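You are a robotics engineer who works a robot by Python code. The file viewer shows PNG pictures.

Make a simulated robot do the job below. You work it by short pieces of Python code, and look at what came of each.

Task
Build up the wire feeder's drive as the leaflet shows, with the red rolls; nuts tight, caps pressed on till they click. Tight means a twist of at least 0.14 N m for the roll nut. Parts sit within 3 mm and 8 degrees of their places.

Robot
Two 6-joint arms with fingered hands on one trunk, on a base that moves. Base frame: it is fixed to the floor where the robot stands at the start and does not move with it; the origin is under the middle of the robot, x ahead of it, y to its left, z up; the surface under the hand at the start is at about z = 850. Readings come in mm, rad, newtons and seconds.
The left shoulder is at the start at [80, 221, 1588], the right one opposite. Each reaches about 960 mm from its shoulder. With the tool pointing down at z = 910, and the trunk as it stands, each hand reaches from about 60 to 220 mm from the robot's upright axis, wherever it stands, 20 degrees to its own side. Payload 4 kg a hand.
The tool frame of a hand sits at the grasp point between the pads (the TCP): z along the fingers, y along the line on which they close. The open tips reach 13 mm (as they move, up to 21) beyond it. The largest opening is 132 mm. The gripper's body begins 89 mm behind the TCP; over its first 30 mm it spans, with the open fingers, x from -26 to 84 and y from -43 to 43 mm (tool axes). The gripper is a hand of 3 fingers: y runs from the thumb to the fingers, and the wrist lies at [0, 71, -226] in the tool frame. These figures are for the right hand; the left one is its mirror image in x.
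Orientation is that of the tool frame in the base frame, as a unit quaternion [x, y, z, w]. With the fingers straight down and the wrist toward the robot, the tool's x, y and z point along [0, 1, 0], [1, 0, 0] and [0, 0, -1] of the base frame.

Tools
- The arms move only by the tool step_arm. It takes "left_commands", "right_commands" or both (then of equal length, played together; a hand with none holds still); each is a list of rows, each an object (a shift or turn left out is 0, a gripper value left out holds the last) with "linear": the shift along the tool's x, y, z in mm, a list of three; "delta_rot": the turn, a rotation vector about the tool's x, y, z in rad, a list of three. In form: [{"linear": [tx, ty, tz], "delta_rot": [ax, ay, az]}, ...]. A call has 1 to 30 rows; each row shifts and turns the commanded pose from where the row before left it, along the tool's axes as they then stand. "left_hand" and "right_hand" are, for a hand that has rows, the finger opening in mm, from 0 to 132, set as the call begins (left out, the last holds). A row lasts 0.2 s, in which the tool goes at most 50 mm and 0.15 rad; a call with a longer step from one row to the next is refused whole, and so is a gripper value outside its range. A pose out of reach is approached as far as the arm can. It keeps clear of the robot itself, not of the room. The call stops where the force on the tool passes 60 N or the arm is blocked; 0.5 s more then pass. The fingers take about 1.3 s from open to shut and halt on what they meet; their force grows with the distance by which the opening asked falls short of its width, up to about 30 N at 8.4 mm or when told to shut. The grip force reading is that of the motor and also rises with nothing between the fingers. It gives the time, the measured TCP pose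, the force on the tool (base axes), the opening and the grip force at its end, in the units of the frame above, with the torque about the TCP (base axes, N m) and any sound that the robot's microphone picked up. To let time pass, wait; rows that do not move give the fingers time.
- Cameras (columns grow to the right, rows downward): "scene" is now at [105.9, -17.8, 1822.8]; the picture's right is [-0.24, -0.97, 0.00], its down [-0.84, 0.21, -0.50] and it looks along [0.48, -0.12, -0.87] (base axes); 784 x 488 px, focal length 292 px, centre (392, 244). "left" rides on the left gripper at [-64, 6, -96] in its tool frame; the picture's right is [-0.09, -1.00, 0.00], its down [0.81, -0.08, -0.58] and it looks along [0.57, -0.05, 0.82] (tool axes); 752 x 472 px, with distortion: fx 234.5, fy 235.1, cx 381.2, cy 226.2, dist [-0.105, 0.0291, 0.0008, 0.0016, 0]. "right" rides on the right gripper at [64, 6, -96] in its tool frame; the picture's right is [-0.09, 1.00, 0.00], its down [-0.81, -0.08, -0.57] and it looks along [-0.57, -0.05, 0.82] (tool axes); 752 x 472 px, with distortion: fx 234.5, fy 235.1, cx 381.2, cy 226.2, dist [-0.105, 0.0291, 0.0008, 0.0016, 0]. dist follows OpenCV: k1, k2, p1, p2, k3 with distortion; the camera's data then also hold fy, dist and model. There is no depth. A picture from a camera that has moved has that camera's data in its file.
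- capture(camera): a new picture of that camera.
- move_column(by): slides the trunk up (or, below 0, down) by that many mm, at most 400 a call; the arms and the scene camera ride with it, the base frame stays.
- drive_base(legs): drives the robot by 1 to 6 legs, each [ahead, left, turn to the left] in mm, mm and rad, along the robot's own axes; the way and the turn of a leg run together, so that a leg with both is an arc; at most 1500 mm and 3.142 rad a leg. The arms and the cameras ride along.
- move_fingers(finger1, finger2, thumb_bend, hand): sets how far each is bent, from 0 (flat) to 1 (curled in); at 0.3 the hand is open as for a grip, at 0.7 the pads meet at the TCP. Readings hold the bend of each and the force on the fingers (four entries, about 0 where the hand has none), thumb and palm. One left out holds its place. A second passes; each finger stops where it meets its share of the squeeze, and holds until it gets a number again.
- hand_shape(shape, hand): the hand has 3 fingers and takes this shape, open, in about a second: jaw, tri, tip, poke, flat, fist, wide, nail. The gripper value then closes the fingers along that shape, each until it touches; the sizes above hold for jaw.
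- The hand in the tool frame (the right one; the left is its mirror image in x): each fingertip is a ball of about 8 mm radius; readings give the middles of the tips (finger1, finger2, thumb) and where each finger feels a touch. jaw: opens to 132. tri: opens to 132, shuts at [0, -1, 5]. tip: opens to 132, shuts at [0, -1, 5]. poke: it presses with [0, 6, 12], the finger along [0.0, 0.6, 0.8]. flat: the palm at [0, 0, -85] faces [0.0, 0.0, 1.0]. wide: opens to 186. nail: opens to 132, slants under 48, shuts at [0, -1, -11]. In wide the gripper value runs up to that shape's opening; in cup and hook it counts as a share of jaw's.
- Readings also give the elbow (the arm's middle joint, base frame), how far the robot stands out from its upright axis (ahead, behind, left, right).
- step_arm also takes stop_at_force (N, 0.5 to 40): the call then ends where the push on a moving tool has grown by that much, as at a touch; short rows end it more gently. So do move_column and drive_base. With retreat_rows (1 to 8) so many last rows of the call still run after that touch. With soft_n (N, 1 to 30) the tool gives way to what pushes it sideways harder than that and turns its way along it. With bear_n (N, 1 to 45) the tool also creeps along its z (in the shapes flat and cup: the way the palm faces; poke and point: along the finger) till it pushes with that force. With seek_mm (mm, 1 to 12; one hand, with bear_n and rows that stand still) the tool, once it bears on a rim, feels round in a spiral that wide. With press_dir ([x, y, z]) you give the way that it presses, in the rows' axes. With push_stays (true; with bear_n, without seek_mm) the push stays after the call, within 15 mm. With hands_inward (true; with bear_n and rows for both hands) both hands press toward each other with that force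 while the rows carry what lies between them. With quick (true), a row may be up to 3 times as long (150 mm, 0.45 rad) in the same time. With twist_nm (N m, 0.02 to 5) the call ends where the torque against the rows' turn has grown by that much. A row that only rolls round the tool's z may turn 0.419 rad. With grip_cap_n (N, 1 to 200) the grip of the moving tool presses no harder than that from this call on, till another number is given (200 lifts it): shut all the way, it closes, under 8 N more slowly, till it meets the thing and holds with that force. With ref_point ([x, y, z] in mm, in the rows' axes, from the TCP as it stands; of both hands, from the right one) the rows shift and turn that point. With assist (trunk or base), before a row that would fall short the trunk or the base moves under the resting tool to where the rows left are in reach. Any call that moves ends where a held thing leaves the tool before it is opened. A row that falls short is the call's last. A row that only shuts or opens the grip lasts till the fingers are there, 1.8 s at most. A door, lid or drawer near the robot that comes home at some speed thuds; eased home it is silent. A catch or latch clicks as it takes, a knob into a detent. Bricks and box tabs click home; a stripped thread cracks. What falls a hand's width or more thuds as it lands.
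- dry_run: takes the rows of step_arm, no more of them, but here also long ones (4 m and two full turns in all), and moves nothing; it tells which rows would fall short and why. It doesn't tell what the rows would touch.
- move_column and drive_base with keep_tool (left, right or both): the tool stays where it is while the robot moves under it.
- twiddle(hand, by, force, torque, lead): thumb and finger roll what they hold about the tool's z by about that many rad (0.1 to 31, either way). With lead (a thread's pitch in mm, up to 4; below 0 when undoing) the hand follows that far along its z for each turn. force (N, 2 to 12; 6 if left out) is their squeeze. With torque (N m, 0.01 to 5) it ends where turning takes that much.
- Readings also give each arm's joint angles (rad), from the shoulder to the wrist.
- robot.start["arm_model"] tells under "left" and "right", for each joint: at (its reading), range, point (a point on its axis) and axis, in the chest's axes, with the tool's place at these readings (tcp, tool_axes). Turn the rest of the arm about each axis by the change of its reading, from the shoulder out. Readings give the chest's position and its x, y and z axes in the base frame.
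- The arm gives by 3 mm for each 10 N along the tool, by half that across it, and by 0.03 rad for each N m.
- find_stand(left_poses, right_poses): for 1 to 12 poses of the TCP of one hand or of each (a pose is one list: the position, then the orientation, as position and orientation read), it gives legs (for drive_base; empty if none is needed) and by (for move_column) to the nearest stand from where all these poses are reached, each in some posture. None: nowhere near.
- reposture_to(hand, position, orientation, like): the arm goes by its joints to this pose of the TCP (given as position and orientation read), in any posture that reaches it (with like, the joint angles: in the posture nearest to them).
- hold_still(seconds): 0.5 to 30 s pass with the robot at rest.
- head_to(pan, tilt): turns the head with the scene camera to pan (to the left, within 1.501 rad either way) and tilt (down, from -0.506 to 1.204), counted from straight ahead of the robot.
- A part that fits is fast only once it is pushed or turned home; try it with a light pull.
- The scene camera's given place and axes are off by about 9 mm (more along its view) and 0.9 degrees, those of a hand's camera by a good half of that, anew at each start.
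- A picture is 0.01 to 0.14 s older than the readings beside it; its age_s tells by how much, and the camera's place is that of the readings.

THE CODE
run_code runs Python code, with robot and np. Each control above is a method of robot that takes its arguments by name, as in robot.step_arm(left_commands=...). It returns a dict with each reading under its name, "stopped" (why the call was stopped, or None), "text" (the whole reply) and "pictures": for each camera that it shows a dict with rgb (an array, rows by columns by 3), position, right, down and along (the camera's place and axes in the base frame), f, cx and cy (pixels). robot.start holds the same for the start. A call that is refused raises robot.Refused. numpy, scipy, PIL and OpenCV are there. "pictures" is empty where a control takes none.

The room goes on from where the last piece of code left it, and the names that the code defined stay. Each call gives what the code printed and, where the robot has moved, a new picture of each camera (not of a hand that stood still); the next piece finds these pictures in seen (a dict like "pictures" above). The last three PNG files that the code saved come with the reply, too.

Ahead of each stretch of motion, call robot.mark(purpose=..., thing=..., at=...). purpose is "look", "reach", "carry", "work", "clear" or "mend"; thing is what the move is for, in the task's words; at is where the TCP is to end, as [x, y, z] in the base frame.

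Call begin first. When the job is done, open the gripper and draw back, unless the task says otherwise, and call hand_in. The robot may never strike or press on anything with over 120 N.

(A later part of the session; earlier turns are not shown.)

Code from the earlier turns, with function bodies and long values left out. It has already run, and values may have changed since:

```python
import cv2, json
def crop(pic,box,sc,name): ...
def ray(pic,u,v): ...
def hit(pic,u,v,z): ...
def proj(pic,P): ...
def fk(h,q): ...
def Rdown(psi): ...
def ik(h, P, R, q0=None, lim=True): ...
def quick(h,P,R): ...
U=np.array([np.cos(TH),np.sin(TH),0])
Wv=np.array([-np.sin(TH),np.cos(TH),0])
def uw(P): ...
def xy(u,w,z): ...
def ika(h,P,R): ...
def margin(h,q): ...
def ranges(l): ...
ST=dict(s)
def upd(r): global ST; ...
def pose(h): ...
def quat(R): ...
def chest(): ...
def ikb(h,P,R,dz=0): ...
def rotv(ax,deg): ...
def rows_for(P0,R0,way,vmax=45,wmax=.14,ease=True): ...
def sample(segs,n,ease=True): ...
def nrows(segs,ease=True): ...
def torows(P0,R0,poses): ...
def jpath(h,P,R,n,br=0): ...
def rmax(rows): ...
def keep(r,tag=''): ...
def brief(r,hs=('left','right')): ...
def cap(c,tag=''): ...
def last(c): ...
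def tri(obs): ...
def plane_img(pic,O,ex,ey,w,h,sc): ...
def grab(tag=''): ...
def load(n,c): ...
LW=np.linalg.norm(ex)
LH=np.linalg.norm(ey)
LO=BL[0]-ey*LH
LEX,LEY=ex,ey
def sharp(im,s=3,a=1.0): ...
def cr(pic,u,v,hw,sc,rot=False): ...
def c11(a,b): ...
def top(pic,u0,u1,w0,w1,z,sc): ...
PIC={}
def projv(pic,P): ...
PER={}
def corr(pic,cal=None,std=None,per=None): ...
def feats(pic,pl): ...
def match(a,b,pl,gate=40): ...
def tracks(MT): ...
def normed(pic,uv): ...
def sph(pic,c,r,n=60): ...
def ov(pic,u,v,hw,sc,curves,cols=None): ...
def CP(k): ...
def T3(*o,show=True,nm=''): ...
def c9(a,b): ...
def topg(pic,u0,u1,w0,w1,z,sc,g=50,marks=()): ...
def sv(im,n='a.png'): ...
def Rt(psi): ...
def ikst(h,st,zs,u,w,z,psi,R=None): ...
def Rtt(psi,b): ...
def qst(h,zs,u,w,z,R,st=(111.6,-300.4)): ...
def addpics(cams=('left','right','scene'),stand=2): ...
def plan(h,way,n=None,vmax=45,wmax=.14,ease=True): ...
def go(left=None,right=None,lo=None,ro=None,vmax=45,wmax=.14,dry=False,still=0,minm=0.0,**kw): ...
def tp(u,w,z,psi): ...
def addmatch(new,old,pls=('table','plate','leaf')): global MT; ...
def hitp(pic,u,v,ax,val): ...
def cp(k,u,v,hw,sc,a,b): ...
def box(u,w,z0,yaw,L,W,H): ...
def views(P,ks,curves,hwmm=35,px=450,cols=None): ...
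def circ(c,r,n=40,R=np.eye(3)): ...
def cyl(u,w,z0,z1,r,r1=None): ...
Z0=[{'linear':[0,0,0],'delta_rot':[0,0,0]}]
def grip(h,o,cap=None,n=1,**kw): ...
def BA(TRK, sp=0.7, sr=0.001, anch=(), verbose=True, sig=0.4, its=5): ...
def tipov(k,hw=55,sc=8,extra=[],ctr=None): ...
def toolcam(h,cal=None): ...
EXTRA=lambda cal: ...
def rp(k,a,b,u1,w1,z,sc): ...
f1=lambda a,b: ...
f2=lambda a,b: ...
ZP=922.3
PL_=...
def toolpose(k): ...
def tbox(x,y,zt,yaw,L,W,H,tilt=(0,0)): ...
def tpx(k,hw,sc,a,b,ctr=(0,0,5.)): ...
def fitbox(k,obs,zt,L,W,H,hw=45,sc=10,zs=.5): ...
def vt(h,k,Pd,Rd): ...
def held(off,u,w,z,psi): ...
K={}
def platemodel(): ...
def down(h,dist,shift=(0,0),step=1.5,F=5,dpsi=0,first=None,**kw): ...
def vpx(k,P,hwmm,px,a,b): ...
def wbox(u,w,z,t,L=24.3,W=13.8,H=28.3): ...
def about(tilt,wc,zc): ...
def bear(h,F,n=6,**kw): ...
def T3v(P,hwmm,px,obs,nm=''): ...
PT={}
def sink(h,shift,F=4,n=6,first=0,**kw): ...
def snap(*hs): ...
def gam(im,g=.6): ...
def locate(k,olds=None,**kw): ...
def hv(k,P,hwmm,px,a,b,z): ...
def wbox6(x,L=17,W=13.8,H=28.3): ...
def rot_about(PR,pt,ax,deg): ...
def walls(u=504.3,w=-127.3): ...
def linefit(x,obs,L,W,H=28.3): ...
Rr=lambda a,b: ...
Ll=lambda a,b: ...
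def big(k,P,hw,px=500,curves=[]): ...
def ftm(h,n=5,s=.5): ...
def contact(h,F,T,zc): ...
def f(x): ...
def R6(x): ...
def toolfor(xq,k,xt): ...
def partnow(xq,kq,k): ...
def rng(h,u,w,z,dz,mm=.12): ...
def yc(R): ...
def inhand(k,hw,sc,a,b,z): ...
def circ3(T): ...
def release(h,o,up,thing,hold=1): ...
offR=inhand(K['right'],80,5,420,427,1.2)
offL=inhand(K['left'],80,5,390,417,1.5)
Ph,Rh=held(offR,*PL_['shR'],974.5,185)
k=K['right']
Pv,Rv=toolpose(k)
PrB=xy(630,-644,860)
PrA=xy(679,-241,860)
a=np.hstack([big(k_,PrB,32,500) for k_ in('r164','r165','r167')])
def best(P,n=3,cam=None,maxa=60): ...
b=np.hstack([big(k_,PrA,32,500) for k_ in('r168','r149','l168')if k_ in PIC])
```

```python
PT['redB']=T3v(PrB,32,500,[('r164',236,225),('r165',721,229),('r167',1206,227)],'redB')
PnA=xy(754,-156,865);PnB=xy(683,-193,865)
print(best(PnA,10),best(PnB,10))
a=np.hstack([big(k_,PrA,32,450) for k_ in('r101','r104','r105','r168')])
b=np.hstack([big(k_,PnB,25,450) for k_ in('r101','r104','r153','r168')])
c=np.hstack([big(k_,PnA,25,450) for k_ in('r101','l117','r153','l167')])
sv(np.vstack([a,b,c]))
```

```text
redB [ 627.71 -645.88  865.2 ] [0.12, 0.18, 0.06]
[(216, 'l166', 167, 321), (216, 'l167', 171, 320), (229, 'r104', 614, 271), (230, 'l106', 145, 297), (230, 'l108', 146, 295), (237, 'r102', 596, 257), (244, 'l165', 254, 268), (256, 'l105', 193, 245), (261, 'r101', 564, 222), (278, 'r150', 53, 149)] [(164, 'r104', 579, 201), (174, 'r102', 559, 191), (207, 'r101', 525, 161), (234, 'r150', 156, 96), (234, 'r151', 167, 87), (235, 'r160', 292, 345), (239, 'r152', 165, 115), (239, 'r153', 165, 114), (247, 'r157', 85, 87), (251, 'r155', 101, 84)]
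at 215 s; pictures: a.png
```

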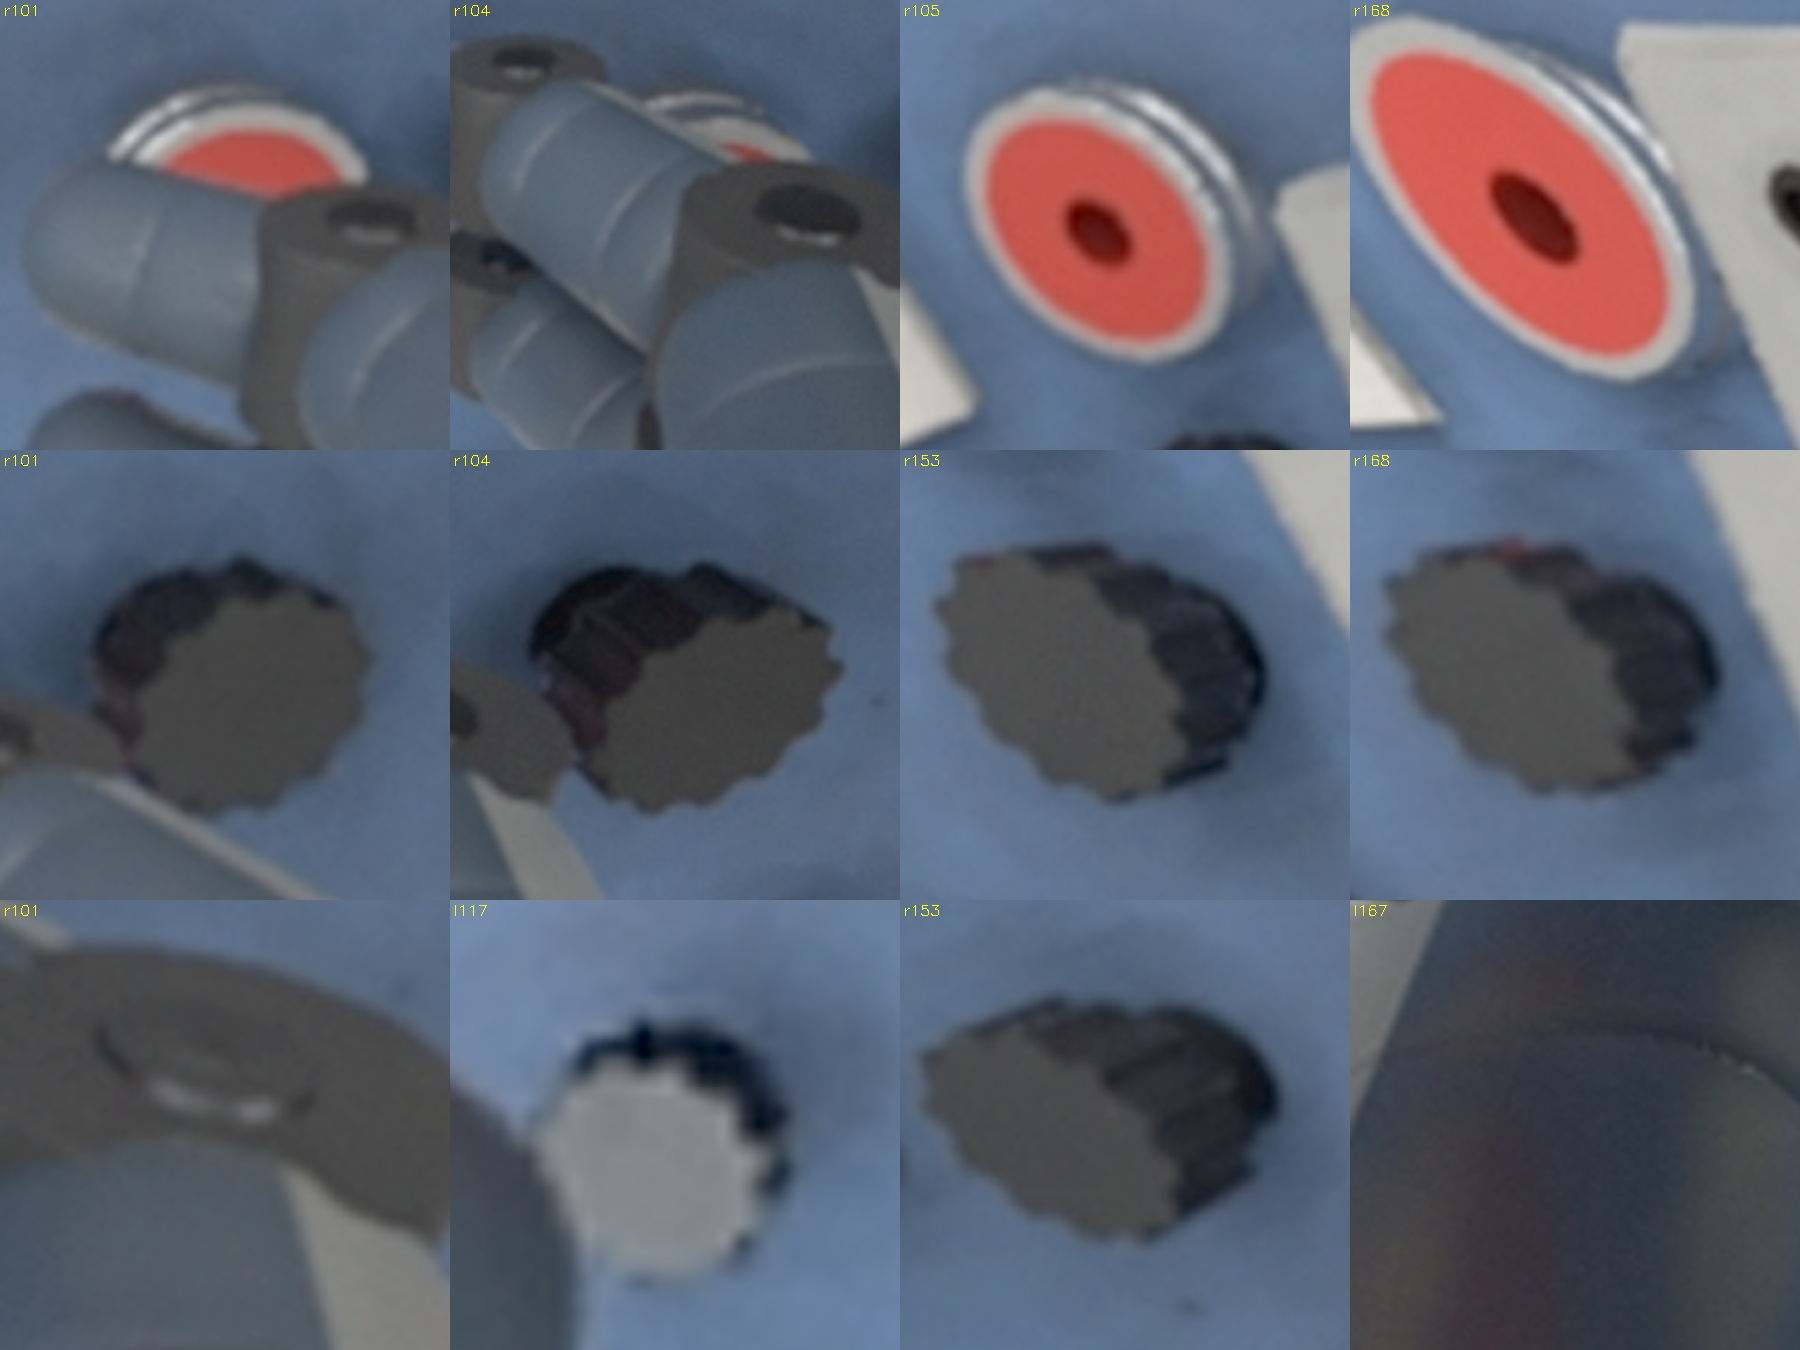

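```python
print(hv('r105',PrA,32,450,1099,234,865.2),hv('r168',PrA,32,450,1535,218,865.2))
PT['redA']=(hv('r105',PrA,32,450,1099,234,865.2)+hv('r168',PrA,32,450,1535,218,865.2))/2
PT['nutB']=T3v(PnB,25,450,[('r101',243,700),('r104',712,710),('r153',1063,678),('r168',1510,675)],'nutB')
PT['nutA']=T3v(PnA,25,450,[('l117',655,1170),('r153',1052,1135)],'nutA')
r=release('right',54,50,'right cream gear')
Ph,Rh=held(offL,*PL_['shL'],974.5,179)
print(ikb('left',Ph,Rh),ikb('left',Ph-[0,0,40],Rh))
robot.mark(purpose='carry',thing='left cream gear',at=Ph.tolist())
r=go(right=[tp(520,-300,1000,168),tp(620,-625,960,130),tp(628,-646,910,128)],left=[tp(600,-5,1000,188),(Ph+xy(8,14,16),Rt(180)),(Ph,Rh)],ro=56)
snap('left','right');k=K['left']
Pv,Rv=toolpose(k);print(uw(Pv+Rv@offL),PL_['shL'])
sv(np.hstack([big(k,xy(*PL_['shL'],955),55,800,platemodel()),big(K['right'],PrB,35,800,cyl(*PT['redB'][:2],851.5,865.2,20))]))
```

```text
[ 679.55 -241.25  865.2 ] [ 679.61 -241.34  865.2 ]
nutB [ 682.6  -194.52  873.3 ] [0.57, 0.3, 0.49, 0.42]
nutA [ 754.13 -158.19  872.44] [0.03, 0.03]
stopped: None | t 217.0 | chest [74.7, -156.9, 1440.0]
right [509.9 -57.5 981.4] uw [ 484.49 -169.04  981.4 ] psi -162.3 tilt 0.2 F [0.3, 0.0, 1.2] T [-0.02, 0.0, -0.01] open 53.9 grip 0.0
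  > right joints allow a turn about the tool's z of: [1.047, -0.175]
[(array([-0.43, -0.06,  0.  ,  2.15, -0.26, -1.44, -2.78]), np.float64(0.22)), (array([-0.43, -0.06,  0.  ,  2.15,  2.88,  1.44,  0.36]), np.float64(-0.02))] [(array([-0.43, -0.1 ,  0.  ,  2.06, -0.27, -1.32, -2.75]), np.float64(0.25)), (array([-0.43, -0.1 ,  0.  ,  2.06,  2.87,  1.32,  0.39]), np.float64(-0.01))]
stopped: None | t 220.4 | chest [74.9, -159.1, 1438.7]
left [492.   20.3 973.9] uw [484.27 -89.21 973.9 ] psi -168.4 tilt 0.1 F [0.6, 0.0, -0.6] T [-0.01, -0.02, 0.0] open 44.9 grip 25.1
right [ 756.  -491.9  910.9] uw [ 628.23 -647.17  910.9 ] psi 140.7 tilt 0.1 F [-0.2, -0.3, 0.1] T [-0.02, 0.01, 0.0] open 55.7 grip 0.0
  > left joints allow a turn about the tool's z of: [0.175, -1.047]
  > right joints allow a turn about the tool's z of: [1.745, -0.349]
l171 n 402 med 0.1 corr [ 0.04  0.93 -0.84] sd [0.11 0.1  0.13] | tool [484.55 -89.18 974.3 ] psi 178.8 z-axis [-0.04 -0.04]
r171 n 151 med 0.09 corr [-0.06  0.5   0.18] sd [0.3  0.32 0.29] | tool [ 627.61 -645.76  911.72] psi 127.8 z-axis [-0.02 -0.08]
[483.71 -88.74 972.8 ] (483.7, -88)
at 220 s; pictures: scene, right, left, a.png
```

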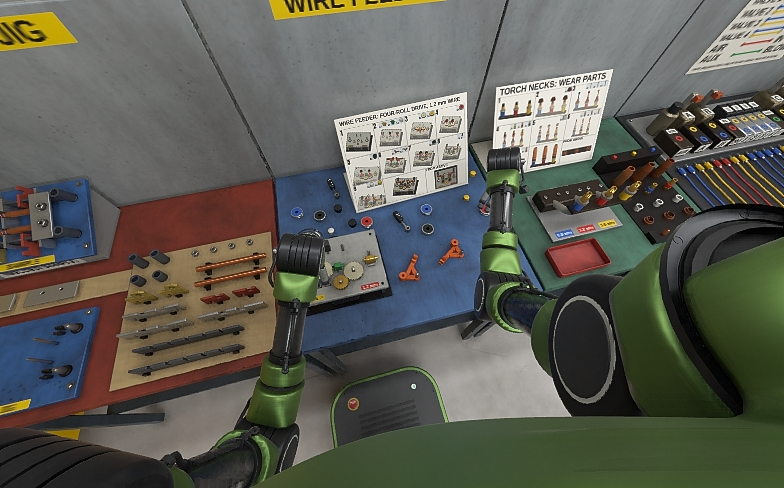

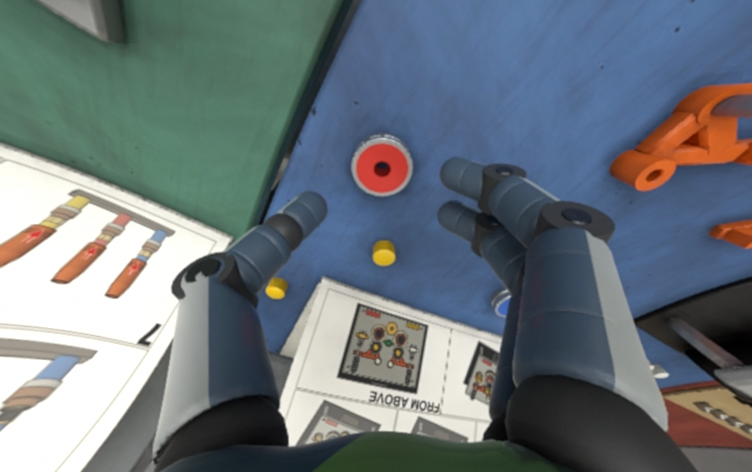

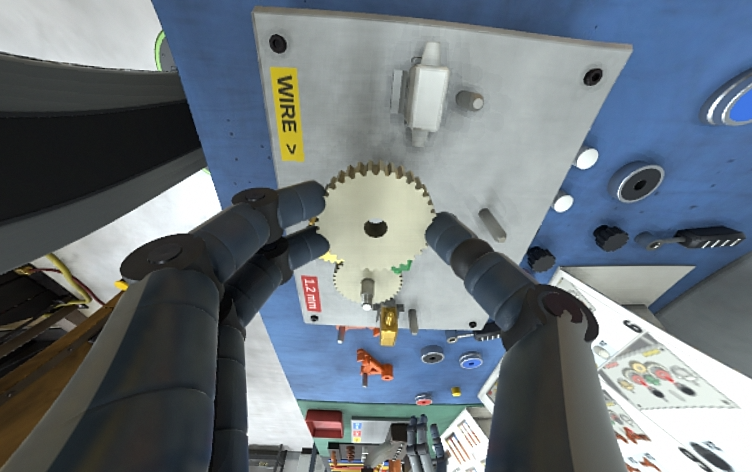

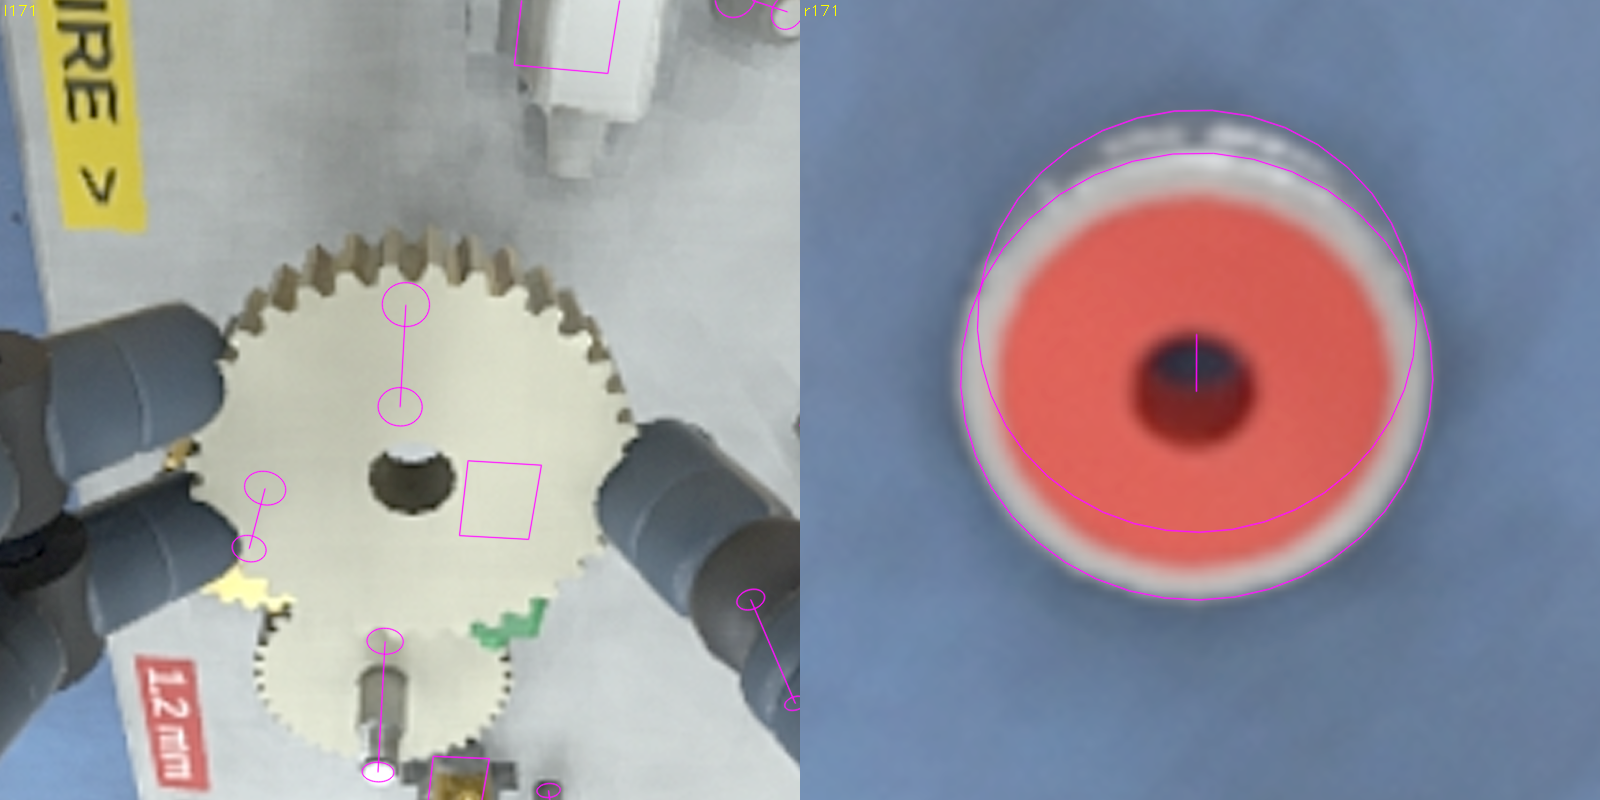

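```python
def inhand2(k,P,hw,px,a,b,z): return hit(toolcam(PIC[k]['cam']),*vpx(k,P,hw,px,a%px,b%px),z)
k=K['left'];offL=inhand2(k,xy(*PL_['shL'],955),55,800,412,478,1.5);print(offL,ST['left_fingertips'],circ3(ST['left_touch']))
Pv,Rv=toolpose(k);c=uw(Pv+Rv@offL);e=np.array(PL_['shL'])-c[:2];print(c,e)
def slide(h,e,dist,F=5,n=6,step=3.5,**kw):
    """shift by e, then go down dist in rows while bearing lightly and giving way"""
    P,R=pose(h);m=int(np.ceil(dist/step));sh=xy(e[0],e[1],0)
    ps=[(P+sh-[0,0,1],R),(P+sh-[0,0,1],R)]+[(P+sh-[0,0,1+dist*i/m],R) for i in range(1,m+1)]
    r=keep(robot.step_arm(**{h+'_commands':torows(P,R,ps)+Z0*n},bear_n=F,soft_n=1,**kw));brief(r,(h,));print('  sank',P[2]-pose(h)[0][2],'ff',r[h+'_finger forces']);return r
robot.mark(purpose='carry',thing='left cream gear',at=(Ph-[0,0,39]).tolist())
r=sink('left',e*1.2,F=5,n=21,first=2,soft_n=1)
snap('left');k=K['left']
Pv,Rv=toolpose(k);print(uw(Pv+Rv@offL),PL_['shL'])
sv(big(k,xy(*PL_['shL'],945),55,800,platemodel()))
```

```text
[-0.63 -1.11  1.5 ] [[-12.2, 28.9, 3.9], [12.0, 27.6, 3.5], [-0.1, -32.8, 4.0]] (array([-1.89, -0.89]), np.float64(26.24399513847275))
[485.67 -88.58 972.8 ] [-1.97  0.58]
stopped: None | t 225.2 | chest [75.0, -159.1, 1438.7]
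left [491.2  19.8 940.6] uw [483.38 -89.52 940.6 ] psi -168.4 tilt 0.1 F [1.0, 0.0, -0.5] T [-0.04, -0.01, -0.01] open 45.1 grip 25.2
  > left joints allow a turn about the tool's z of: [0.175, -1.222]
  sank 33.299999999999955 ff [12.8, 12.2, 0.0, 0.1, 24.7, 0.1]
l172 n 365 med 0.1 corr [-0.38  0.83 -0.68] sd [0.11 0.06 0.14] | tool [484.04 -89.26 941.34] psi 178.8 z-axis [-0.07 -0.02]
[485.16 -88.65 939.83] (483.7, -88)
at 225 s; pictures: scene, left, a.png
```

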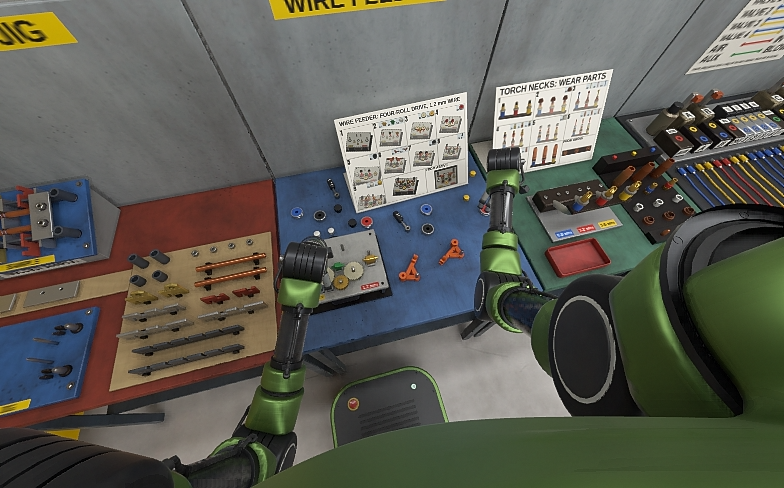

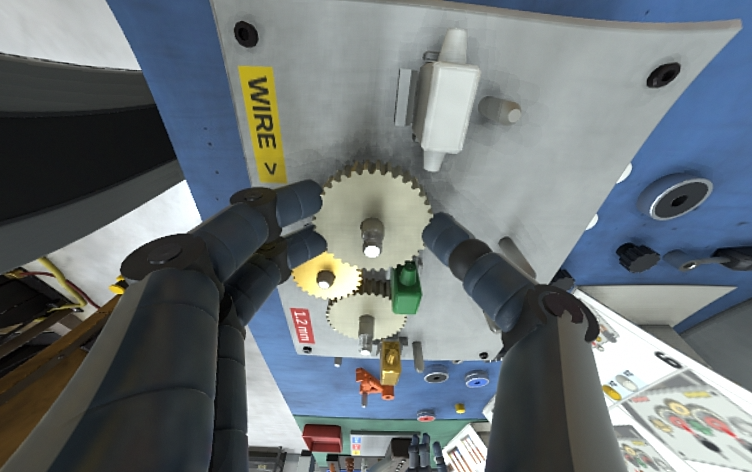

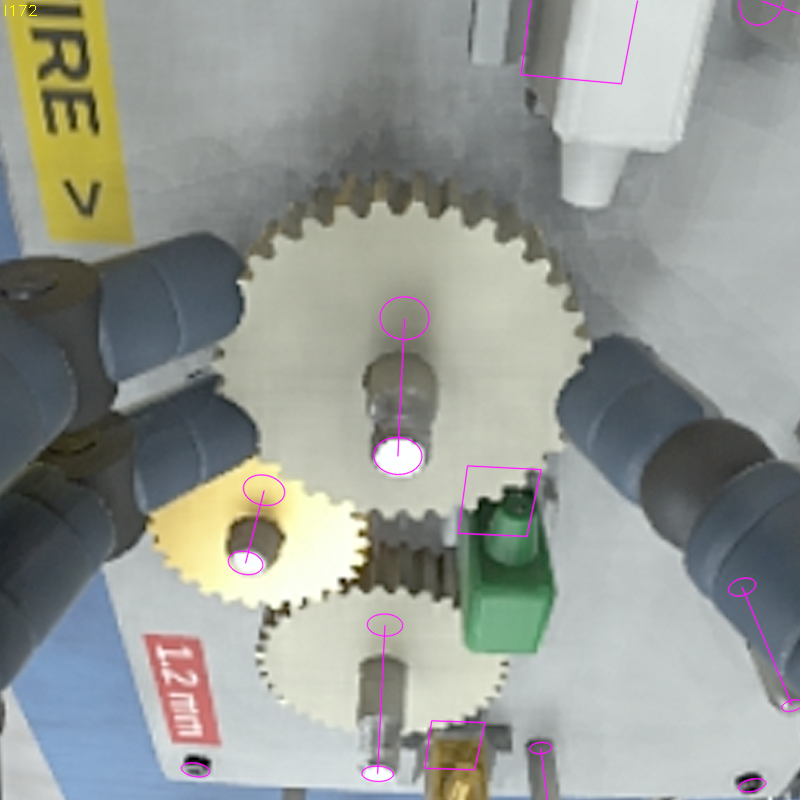

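```python
r=sink('left',(0,0),F=5,n=5,first=4,soft_n=1)
snap('left');k=K['left']
Pv,Rv=toolpose(k);print(uw(Pv+Rv@offL),PL_['shL'])
sv(big(k,xy(*PL_['shL'],945),55,800,platemodel()))
```

```text
stopped: None | t 226.5 | chest [74.5, -159.5, 1438.7]
left [491.4  20.6 934.2] uw [483.75 -88.78 934.2 ] psi -168.4 tilt 0.1 F [-0.4, -1.3, 4.4] T [0.01, 0.08, 0.0] open 45.0 grip 25.2
  > left joints allow a turn about the tool's z of: [0.175, -1.222]
  sank 6.399999999999977 ff [13.5, 12.9, 0.0, 0.1, 25.3, 0.0]
l173 n 362 med 0.11 corr [ 0.28  0.08 -0.43] sd [0.11 0.07 0.14] | tool [484.16 -89.04 934.54] psi 178.8 z-axis [-0.14 -0.07]
[485.28 -88.44 933.04] (483.7, -88)
at 227 s; pictures: scene, left, a.png
```

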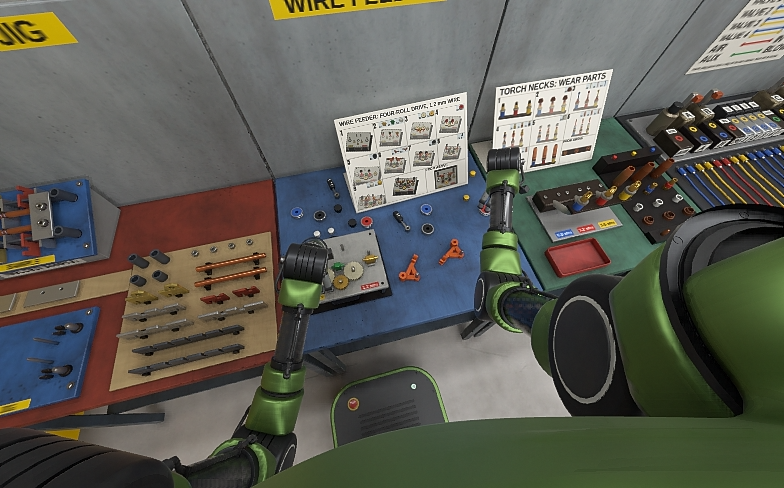

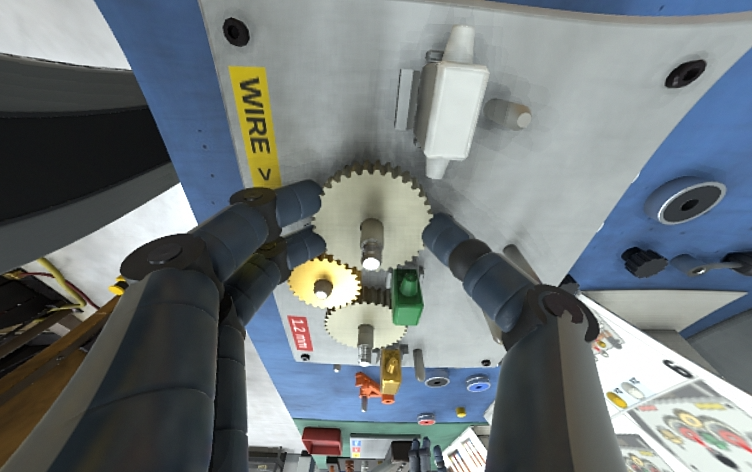

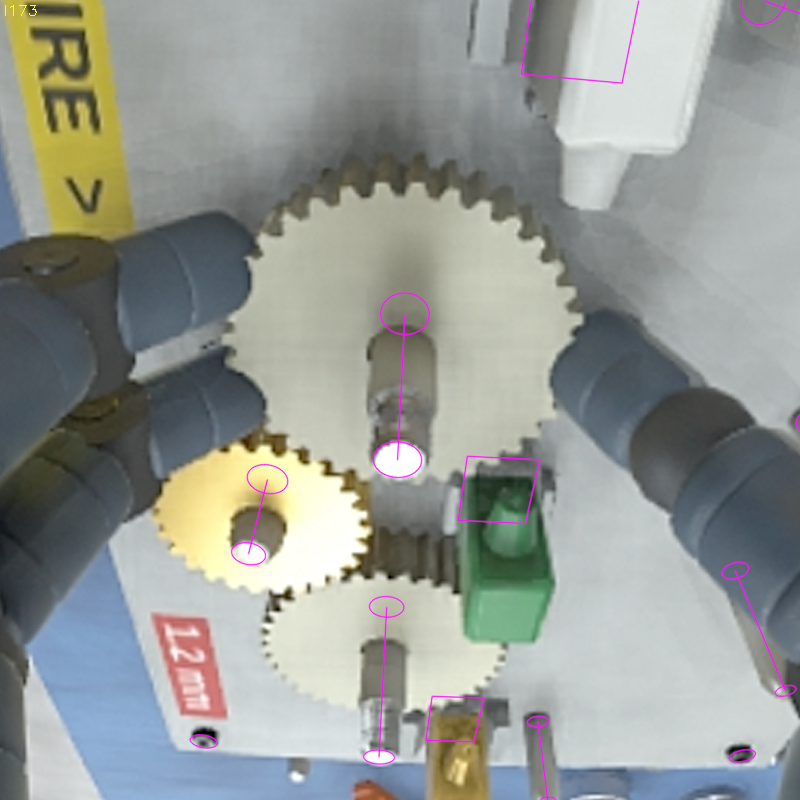

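```python
tc=toolcam('right')
def hitx(px,x):
    o=np.array(tc['position']);a=hit(tc,px[0],px[1],0);d=a-o;return o+d*(x-o[0])/d[0]
for nm_,px,x in [('f j1 o10',(450,172),20.5),('f j2 o10',(523,208),24),('f j1 o57',(510,170),20.5),('f j2 o57',(582,216),24),('t j1 o10',(326,222),0),('t j2 o10',(247,255),12),('t j1 o57',(281,232),0),('t j2 o57',(203,268),12)]:print(nm_,hitx(px,x))
print(uw(LO),uw(LO+LEX*LW),uw(LO+LEY*LH),uw(LO+LEX*LW+LEY*LH))
sv(cv2.resize(gam(PIC['r159']['rgb'][130:472,150:700],.7),None,fx=2.5,fy=2.5,interpolation=cv2.INTER_CUBIC))
pc=robot.capture(camera='scene')['pictures']['scene']
sv(cv2.resize(pc['rgb'][120:330,250:560],None,fx=5,fy=5,interpolation=cv2.INTER_CUBIC),'b.png')
```

```text
f j1 o10 [ 20.5   27.96 -13.09]
f j2 o10 [ 24.    38.92 -46.6 ]
f j1 o57 [ 20.5   50.45 -15.06]
f j2 o57 [ 24.    51.31 -51.94]
t j1 o10 [  0.   -25.72 -10.13]
t j2 o10 [ 12.   -42.84 -43.53]
t j1 o57 [  0.   -45.65 -15.25]
t j2 o57 [ 12.   -55.99 -48.51]
[ 867.07 -204.52 1117.09] [ 901.54 -635.33 1104.87] [ 718.35 -208.8   848.42] [ 752.82 -639.61  836.21]
at 227 s; pictures: a.png, b.png
```

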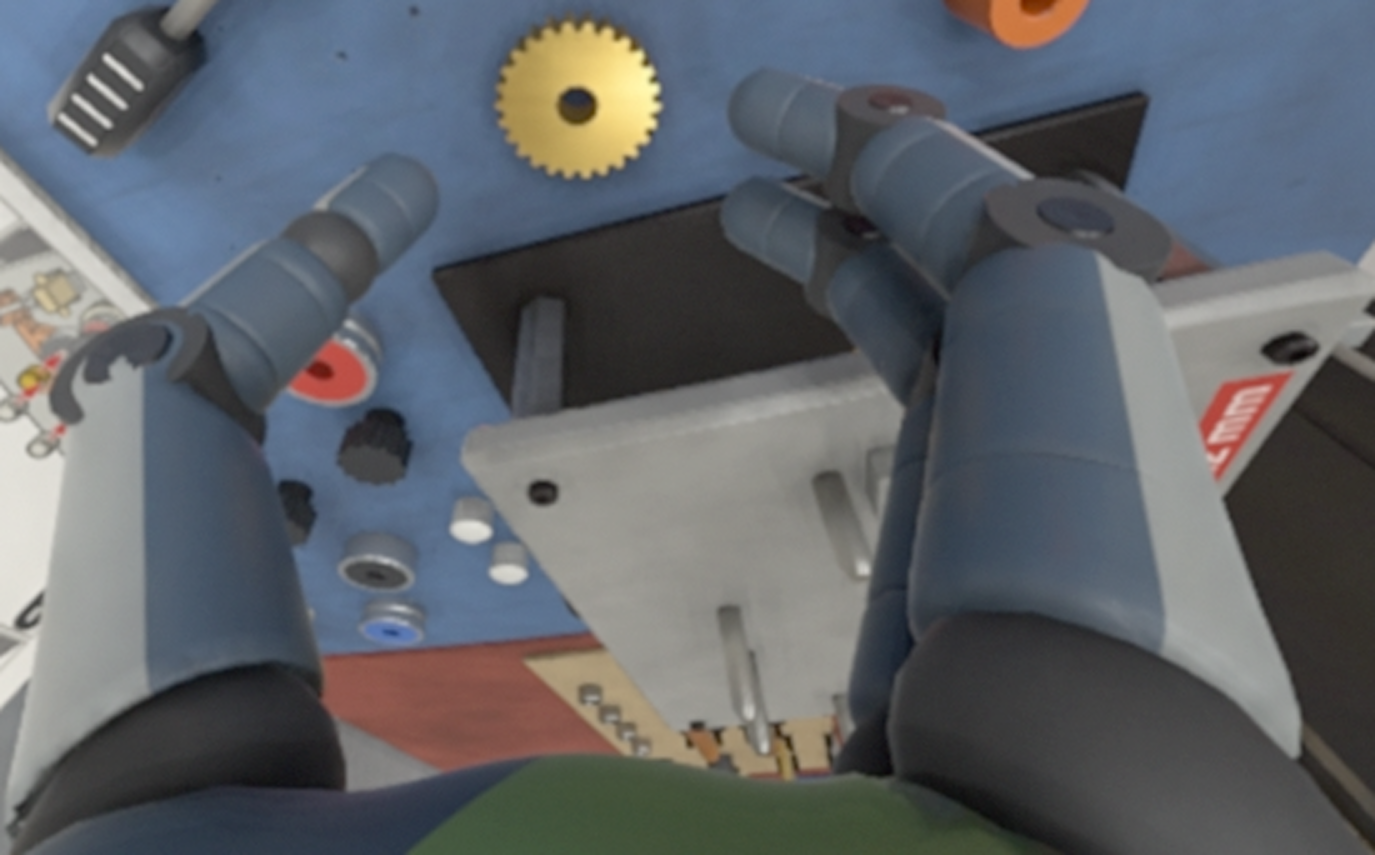

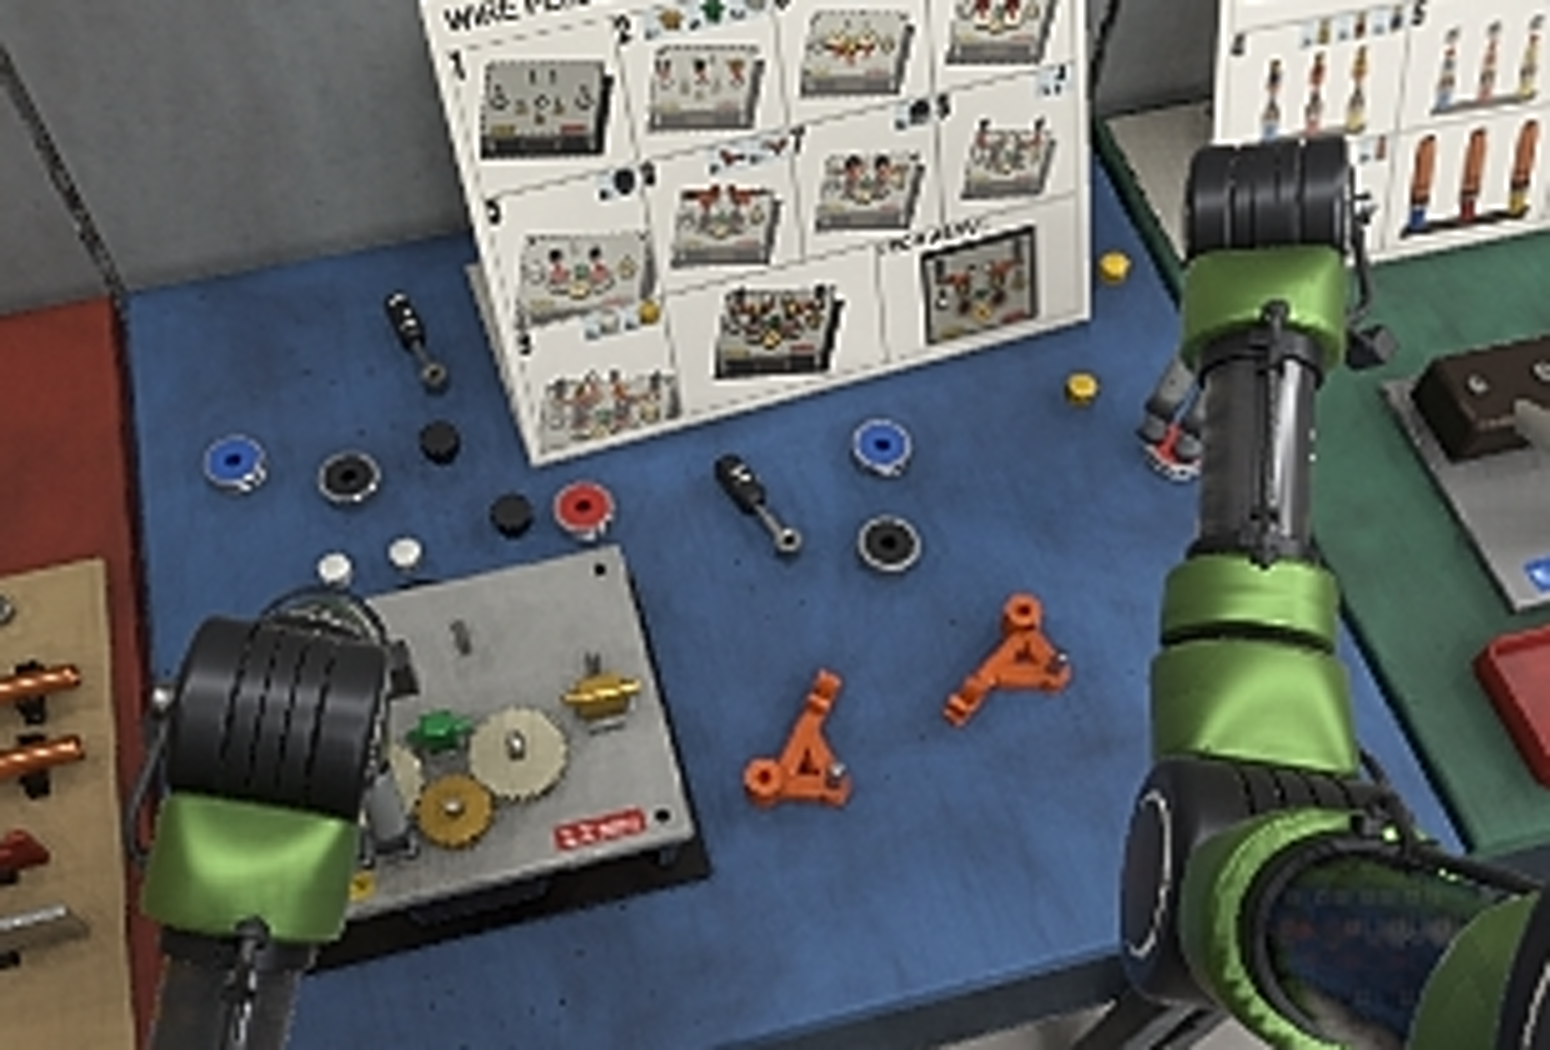

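```python
LBL=uw(hit(CP('r168'),103,92,852));LBR=uw(hit(CP('r171'),323,278,852));print(LBL,LBR,uw(hit(CP('r165'),205,224,852)))
def handpts(h,o,yoff=0):
    yt=o/2+7;S=[]
    def cap(a,b,ra,rb,n):
        for t in np.linspace(0,1,n):S.append([*(np.array(a)*(1-t)+np.array(b)*t),ra*(1-t)+rb*t])
    for x in(12,-12):
        A=[(x,yt-.5+yoff,4.7),(x,yt+14.5+yoff,-14),(x,39+.53*(yt-13),-48),(x,30,-95)]
        for i,(ra,rb) in enumerate([(7.7,8.5),(9,10.5),(12,13)]):cap(A[i],A[i+1],ra,rb,7)
    A=[(0,-yt-.5+yoff,4),(0,-yt-12.5+yoff,-13),(0,-43-.55*(yt-11),-46),(0,-30,-95)]
    for i,(ra,rb) in enumerate([(7.7,8.5),(9,10.5),(12,13)]):cap(A[i],A[i+1],ra,rb,7)
    for x in np.linspace(-16,74,7):
        for y in(-33,-11,11,33):
            if x<30 or abs(y)<20: S.append([x,y,-99,10]);S.append([x,y,-115,10])
    cap((0,10,-135),(0,71,-226),42,50,6)
    S=np.array(S,float)
    if h=='left':S[:,0]*=-1
    return S
def sdf(ob,Q):
    t=ob[0]
    if t=='c':
        _,u,w,z0,z1,r=ob;a=np.hypot(Q[:,0]-u,Q[:,1]-w)-r;b=np.abs(Q[:,2]-(z0+z1)/2)-(z1-z0)/2
        return np.hypot(np.maximum(a,0),np.maximum(b,0))+np.minimum(np.maximum(a,b),0)
    if t=='b':
        _,u,w,z0,z1,yaw,L,W=ob;c,s=np.cos(np.radians(yaw)),np.sin(np.radians(yaw));du,dw=Q[:,0]-u,Q[:,1]-w
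        q=np.c_[np.abs(du*c+dw*s)-L/2,np.abs(-du*s+dw*c)-W/2,np.abs(Q[:,2]-(z0+z1)/2)-(z1-z0)/2]
        return np.linalg.norm(np.maximum(q,0),axis=1)+np.minimum(q.max(1),0)
    if t=='l':
        ex=(LBR-LBL)/np.linalg.norm(LBR-LBL);bk=np.array([-ex[1],ex[0],0]);ey=bk*np.sin(np.radians(29))+np.array([0,0,np.cos(np.radians(29))]);n=np.cross(ex,ey);n*=np.sign(n[2])
        D=Q-LBL;L=np.linalg.norm(LBR-LBL);q=np.c_[np.abs(D@ex-L/2)-L/2,D@ey-310,D@n,-D@bk]
        return np.where(q.max(1)<0,q.max(1),np.maximum(np.linalg.norm(np.maximum(q[:,:3],0),axis=1),q[:,3]))
SC={'plate':('b',514,-127.5,912,922.3,0,188,245),'base':('b',514,-127.5,851,856,0,205,262),'wall':('b',1057,-300,800,2000,0,200,2000),'leaflet':('l',)}
for n_,r_,zt in(('tpinL',3,943.5),('tpinR',3,943.5),('pivL',3,951.2),('pivR',3,951.2),('shL',4.5,956.8),('shR',4.5,956.8),('shP',4.5,940.7)):SC[n_]=('c',*PL_[n_],ZP,zt,r_)
for n_,L in(('sockL',25),('sockM',18),('sockR',25)):
    SC[n_]=('b',*PL_[n_],ZP,950.6,90,L,14);SC[n_+'t']=('b',*PL_[n_],939.5,947.5,90,L+19,7);SC[n_+'w']=('b',*PL_[n_],ZP,928.6,90,L+6,20)
SC['pinion']=('c',*PL_['shP'],ZP,934,20.5);SC['gearL']=('c',*PL_['shL'],ZP,934,27.5);SC['gearR']=('c',*PL_['shR'],ZP,934,27.5)
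for n_,u,w,zt,r_ in(('redA',679.6,-241.3,865.2,20),('redB',627.7,-645.9,865.2,20),('nutA',754,-158,873.3,15),('nutB',682.6,-194.5,873.3,15),('blackL',740,-93,866,20),('blackR',602,-428,866,20),('capW1',673,-75,864,9),('capW2',673,-121,864,9),('yelA',693,-598,864,9),('yelB',791,-662,864,9),('blueL',776,-19,866,20),('blueR',680,-448,866,20)):SC[n_]=('c',u,w,851.5,zt,r_)
SC['tensL']=('b',845,-155,851.5,868,11,85,18);SC['tensR']=('b',648,-356,851.5,868,17,85,18)
def clear(h,PR,o,skip=(),n=3,yoff=0):
    S=handpts(h,o,yoff);P,R=PR;Q=P+S[:,:3]@R.T;Q=np.c_[Q@U,Q@Wv,Q[:,2]]
    d=[(round(float((sdf(ob,Q)-S[:,3]).min()),1),k_) for k_,ob in SC.items() if k_ not in skip]
    return sorted(d)[:n]
for psi in range(170,245,10):print(psi,clear('left',tp(679.6,-241.3,865,psi),54,('redA',)),[ikb('left',*tp(679.6,-241.3,z,psi))[0][1] if ikb('left',*tp(679.6,-241.3,z,psi)) else None for z in (865,990)])
for h,s_ in(('left','shL'),('right','shR')):
    for psi in range(130,240,10):print(h,psi,clear(h,tp(*PL_[s_],946.5,psi),44,(s_,'gearL','gearR')),[ikb(h,*tp(*PL_[s_],z,psi))[0][1] for z in (946,990)])
```

```text
[ 730.46 -215.47  852.  ] [ 759.42 -631.71  852.  ] [ 761.14 -634.13  852.  ]
170 [(8.1, 'plate'), (10.1, 'leaflet'), (16.5, 'base')] [np.float64(0.3), np.float64(0.2)]
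180 [(9.0, 'leaflet'), (9.5, 'plate'), (17.6, 'base')] [np.float64(0.53), np.float64(0.39)]
190 [(8.1, 'plate'), (9.1, 'leaflet'), (16.5, 'base')] [np.float64(0.75), np.float64(0.57)]
200 [(8.4, 'plate'), (10.5, 'leaflet'), (16.5, 'base')] [np.float64(0.8), np.float64(0.61)]
210 [(11.0, 'plate'), (13.0, 'leaflet'), (17.2, 'nutB')] [np.float64(0.71), np.float64(0.53)]
220 [(11.3, 'nutB'), (17.2, 'leaflet'), (17.2, 'plate')] [np.float64(0.59), np.float64(0.45)]
230 [(4.8, 'nutB'), (21.8, 'leaflet'), (23.3, 'base')] [np.float64(0.41), np.float64(0.37)]
240 [(-2.4, 'nutB'), (26.3, 'leaflet'), (28.5, 'base')] [None, np.float64(0.29)]
left 130 [(-10.0, 'sockMt'), (-4.6, 'sockM'), (7.1, 'sockMw')] [np.float64(0.43), np.float64(0.37)]
left 140 [(-6.9, 'sockMt'), (-0.8, 'sockM'), (8.7, 'sockMw')] [np.float64(0.25), np.float64(0.21)]
left 150 [(-1.5, 'sockMt'), (5.1, 'sockM'), (11.3, 'sockMw')] [np.float64(0.05), np.float64(0.03)]
left 160 [(4.0, 'sockMt'), (11.4, 'sockM'), (11.8, 'plate')] [np.float64(-0.13), np.float64(-0.13)]
left 170 [(7.3, 'pinion'), (9.2, 'sockMt'), (11.8, 'plate')] [np.float64(0.06), np.float64(0.04)]
left 180 [(3.1, 'pinion'), (11.8, 'plate'), (14.2, 'sockMt')] [np.float64(0.26), np.float64(0.22)]
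left 190 [(0.5, 'pinion'), (10.9, 'shP'), (11.8, 'plate')] [np.float64(0.43), np.float64(0.38)]
left 200 [(0.1, 'pinion'), (6.2, 'shP'), (11.8, 'plate')] [np.float64(0.51), np.float64(0.39)]
left 210 [(0.1, 'pinion'), (3.1, 'shP'), (6.0, 'sockLt')] [np.float64(0.42), np.float64(0.31)]
left 220 [(0.1, 'pinion'), (0.3, 'sockLt'), (2.2, 'shP')] [np.float64(0.32), np.float64(0.22)]
left 230 [(-3.8, 'sockLt'), (0.1, 'pinion'), (2.5, 'sockL')] [np.float64(0.22), np.float64(0.12)]
right 130 [(-3.9, 'sockRt'), (0.1, 'pinion'), (2.4, 'sockR')] [np.float64(0.13), np.float64(0.04)]
right 140 [(0.1, 'pinion'), (0.3, 'sockRt'), (2.0, 'shP')] [np.float64(0.23), np.float64(0.14)]
right 150 [(0.1, 'pinion'), (2.8, 'shP'), (5.9, 'sockRt')] [np.float64(0.33), np.float64(0.23)]
right 160 [(0.1, 'pinion'), (6.0, 'shP'), (11.8, 'plate')] [np.float64(0.43), np.float64(0.32)]
right 170 [(0.4, 'pinion'), (10.7, 'shP'), (11.8, 'plate')] [np.float64(0.51), np.float64(0.4)]
right 180 [(3.0, 'pinion'), (11.8, 'plate'), (14.2, 'sockMt')] [np.float64(0.45), np.float64(0.4)]
right 190 [(7.2, 'pinion'), (9.1, 'sockMt'), (11.8, 'plate')] [np.float64(0.27), np.float64(0.23)]
right 200 [(3.9, 'sockMt'), (11.3, 'sockM'), (11.8, 'plate')] [np.float64(0.08), np.float64(0.06)]
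right 210 [(-1.6, 'sockMt'), (5.0, 'sockM'), (11.3, 'sockMw')] [np.float64(-0.12), np.float64(-0.12)]
right 220 [(-6.9, 'sockMt'), (-0.8, 'sockM'), (8.7, 'sockMw')] [np.float64(0.03), np.float64(0.02)]
right 230 [(-10.0, 'sockMt'), (-4.6, 'sockM'), (7.1, 'sockMw')] [np.float64(0.22), np.float64(0.19)]
at 227 s; pictures: none, as the robot has not moved
```

```python
cR=hv('r171',PrB,35,800,1195,390,865.2);print(cR)
tR=vt('right','r171',*held((0,yc(20)),cR[0],cR[1],865.8,128))
r=release('left',54,48,'left cream gear')
robot.mark(purpose='reach',thing='red rolls',at=xy(680,-241,915).tolist())
r=go(left=[tp(560,-150,995,190),tp(672,-235,975,203),tp(680,-241,915,205)],right=[tR])
snap('left','right')
sv(big(K['left'],PrA,35,800,cyl(*PT['redA'][:2],851.5,865.2,20)))
```

```text
[ 627.68 -645.99  865.2 ]
stopped: None | t 228.6 | chest [75.1, -159.2, 1438.7]
left [491.1  18.9 981.3] uw [483.08 -90.37 981.3 ] psi -168.4 tilt 0.2 F [-0.2, -0.4, 0.4] T [0.01, -0.01, -0.03] open 53.6 grip 0.0
  > left joints allow a turn about the tool's z of: [0.175, -1.047]
stopped: None | t 231.6 | chest [77.4, -159.6, 1437.8]
left [718.4 -81.9 913.1] uw [ 682.4  -239.03  913.1 ] psi -142.2 tilt 0.2 F [0.5, -0.1, -0.5] T [0.01, 0.01, 0.0] open 53.7 grip 0.1
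right [ 755.9 -492.5  864.9] uw [ 628.   -647.73  864.9 ] psi 140.8 tilt 0.1 F [0.1, -0.1, 0.1] T [0.0, 0.0, -0.01] open 55.7 grip 0.1
  > left joints allow a turn about the tool's z of: [0.698, -0.873]
  > right joints allow a turn about the tool's z of: [2.094, -0.349]
l174 n 241 med 0.08 corr [-0.62  1.2  -0.28] sd [0.2  0.19 0.21] | tool [ 680.86 -238.38  914.09] psi 204.9 z-axis [0.   0.14]
r174 n 135 med 0.12 corr [-1.24  0.86 -0.18] sd [0.24 0.23 0.26] | tool [ 627.45 -646.5   864.99] psi 127.9 z-axis [ 0.   -0.06]
at 232 s; pictures: scene, right, left, a.png
```

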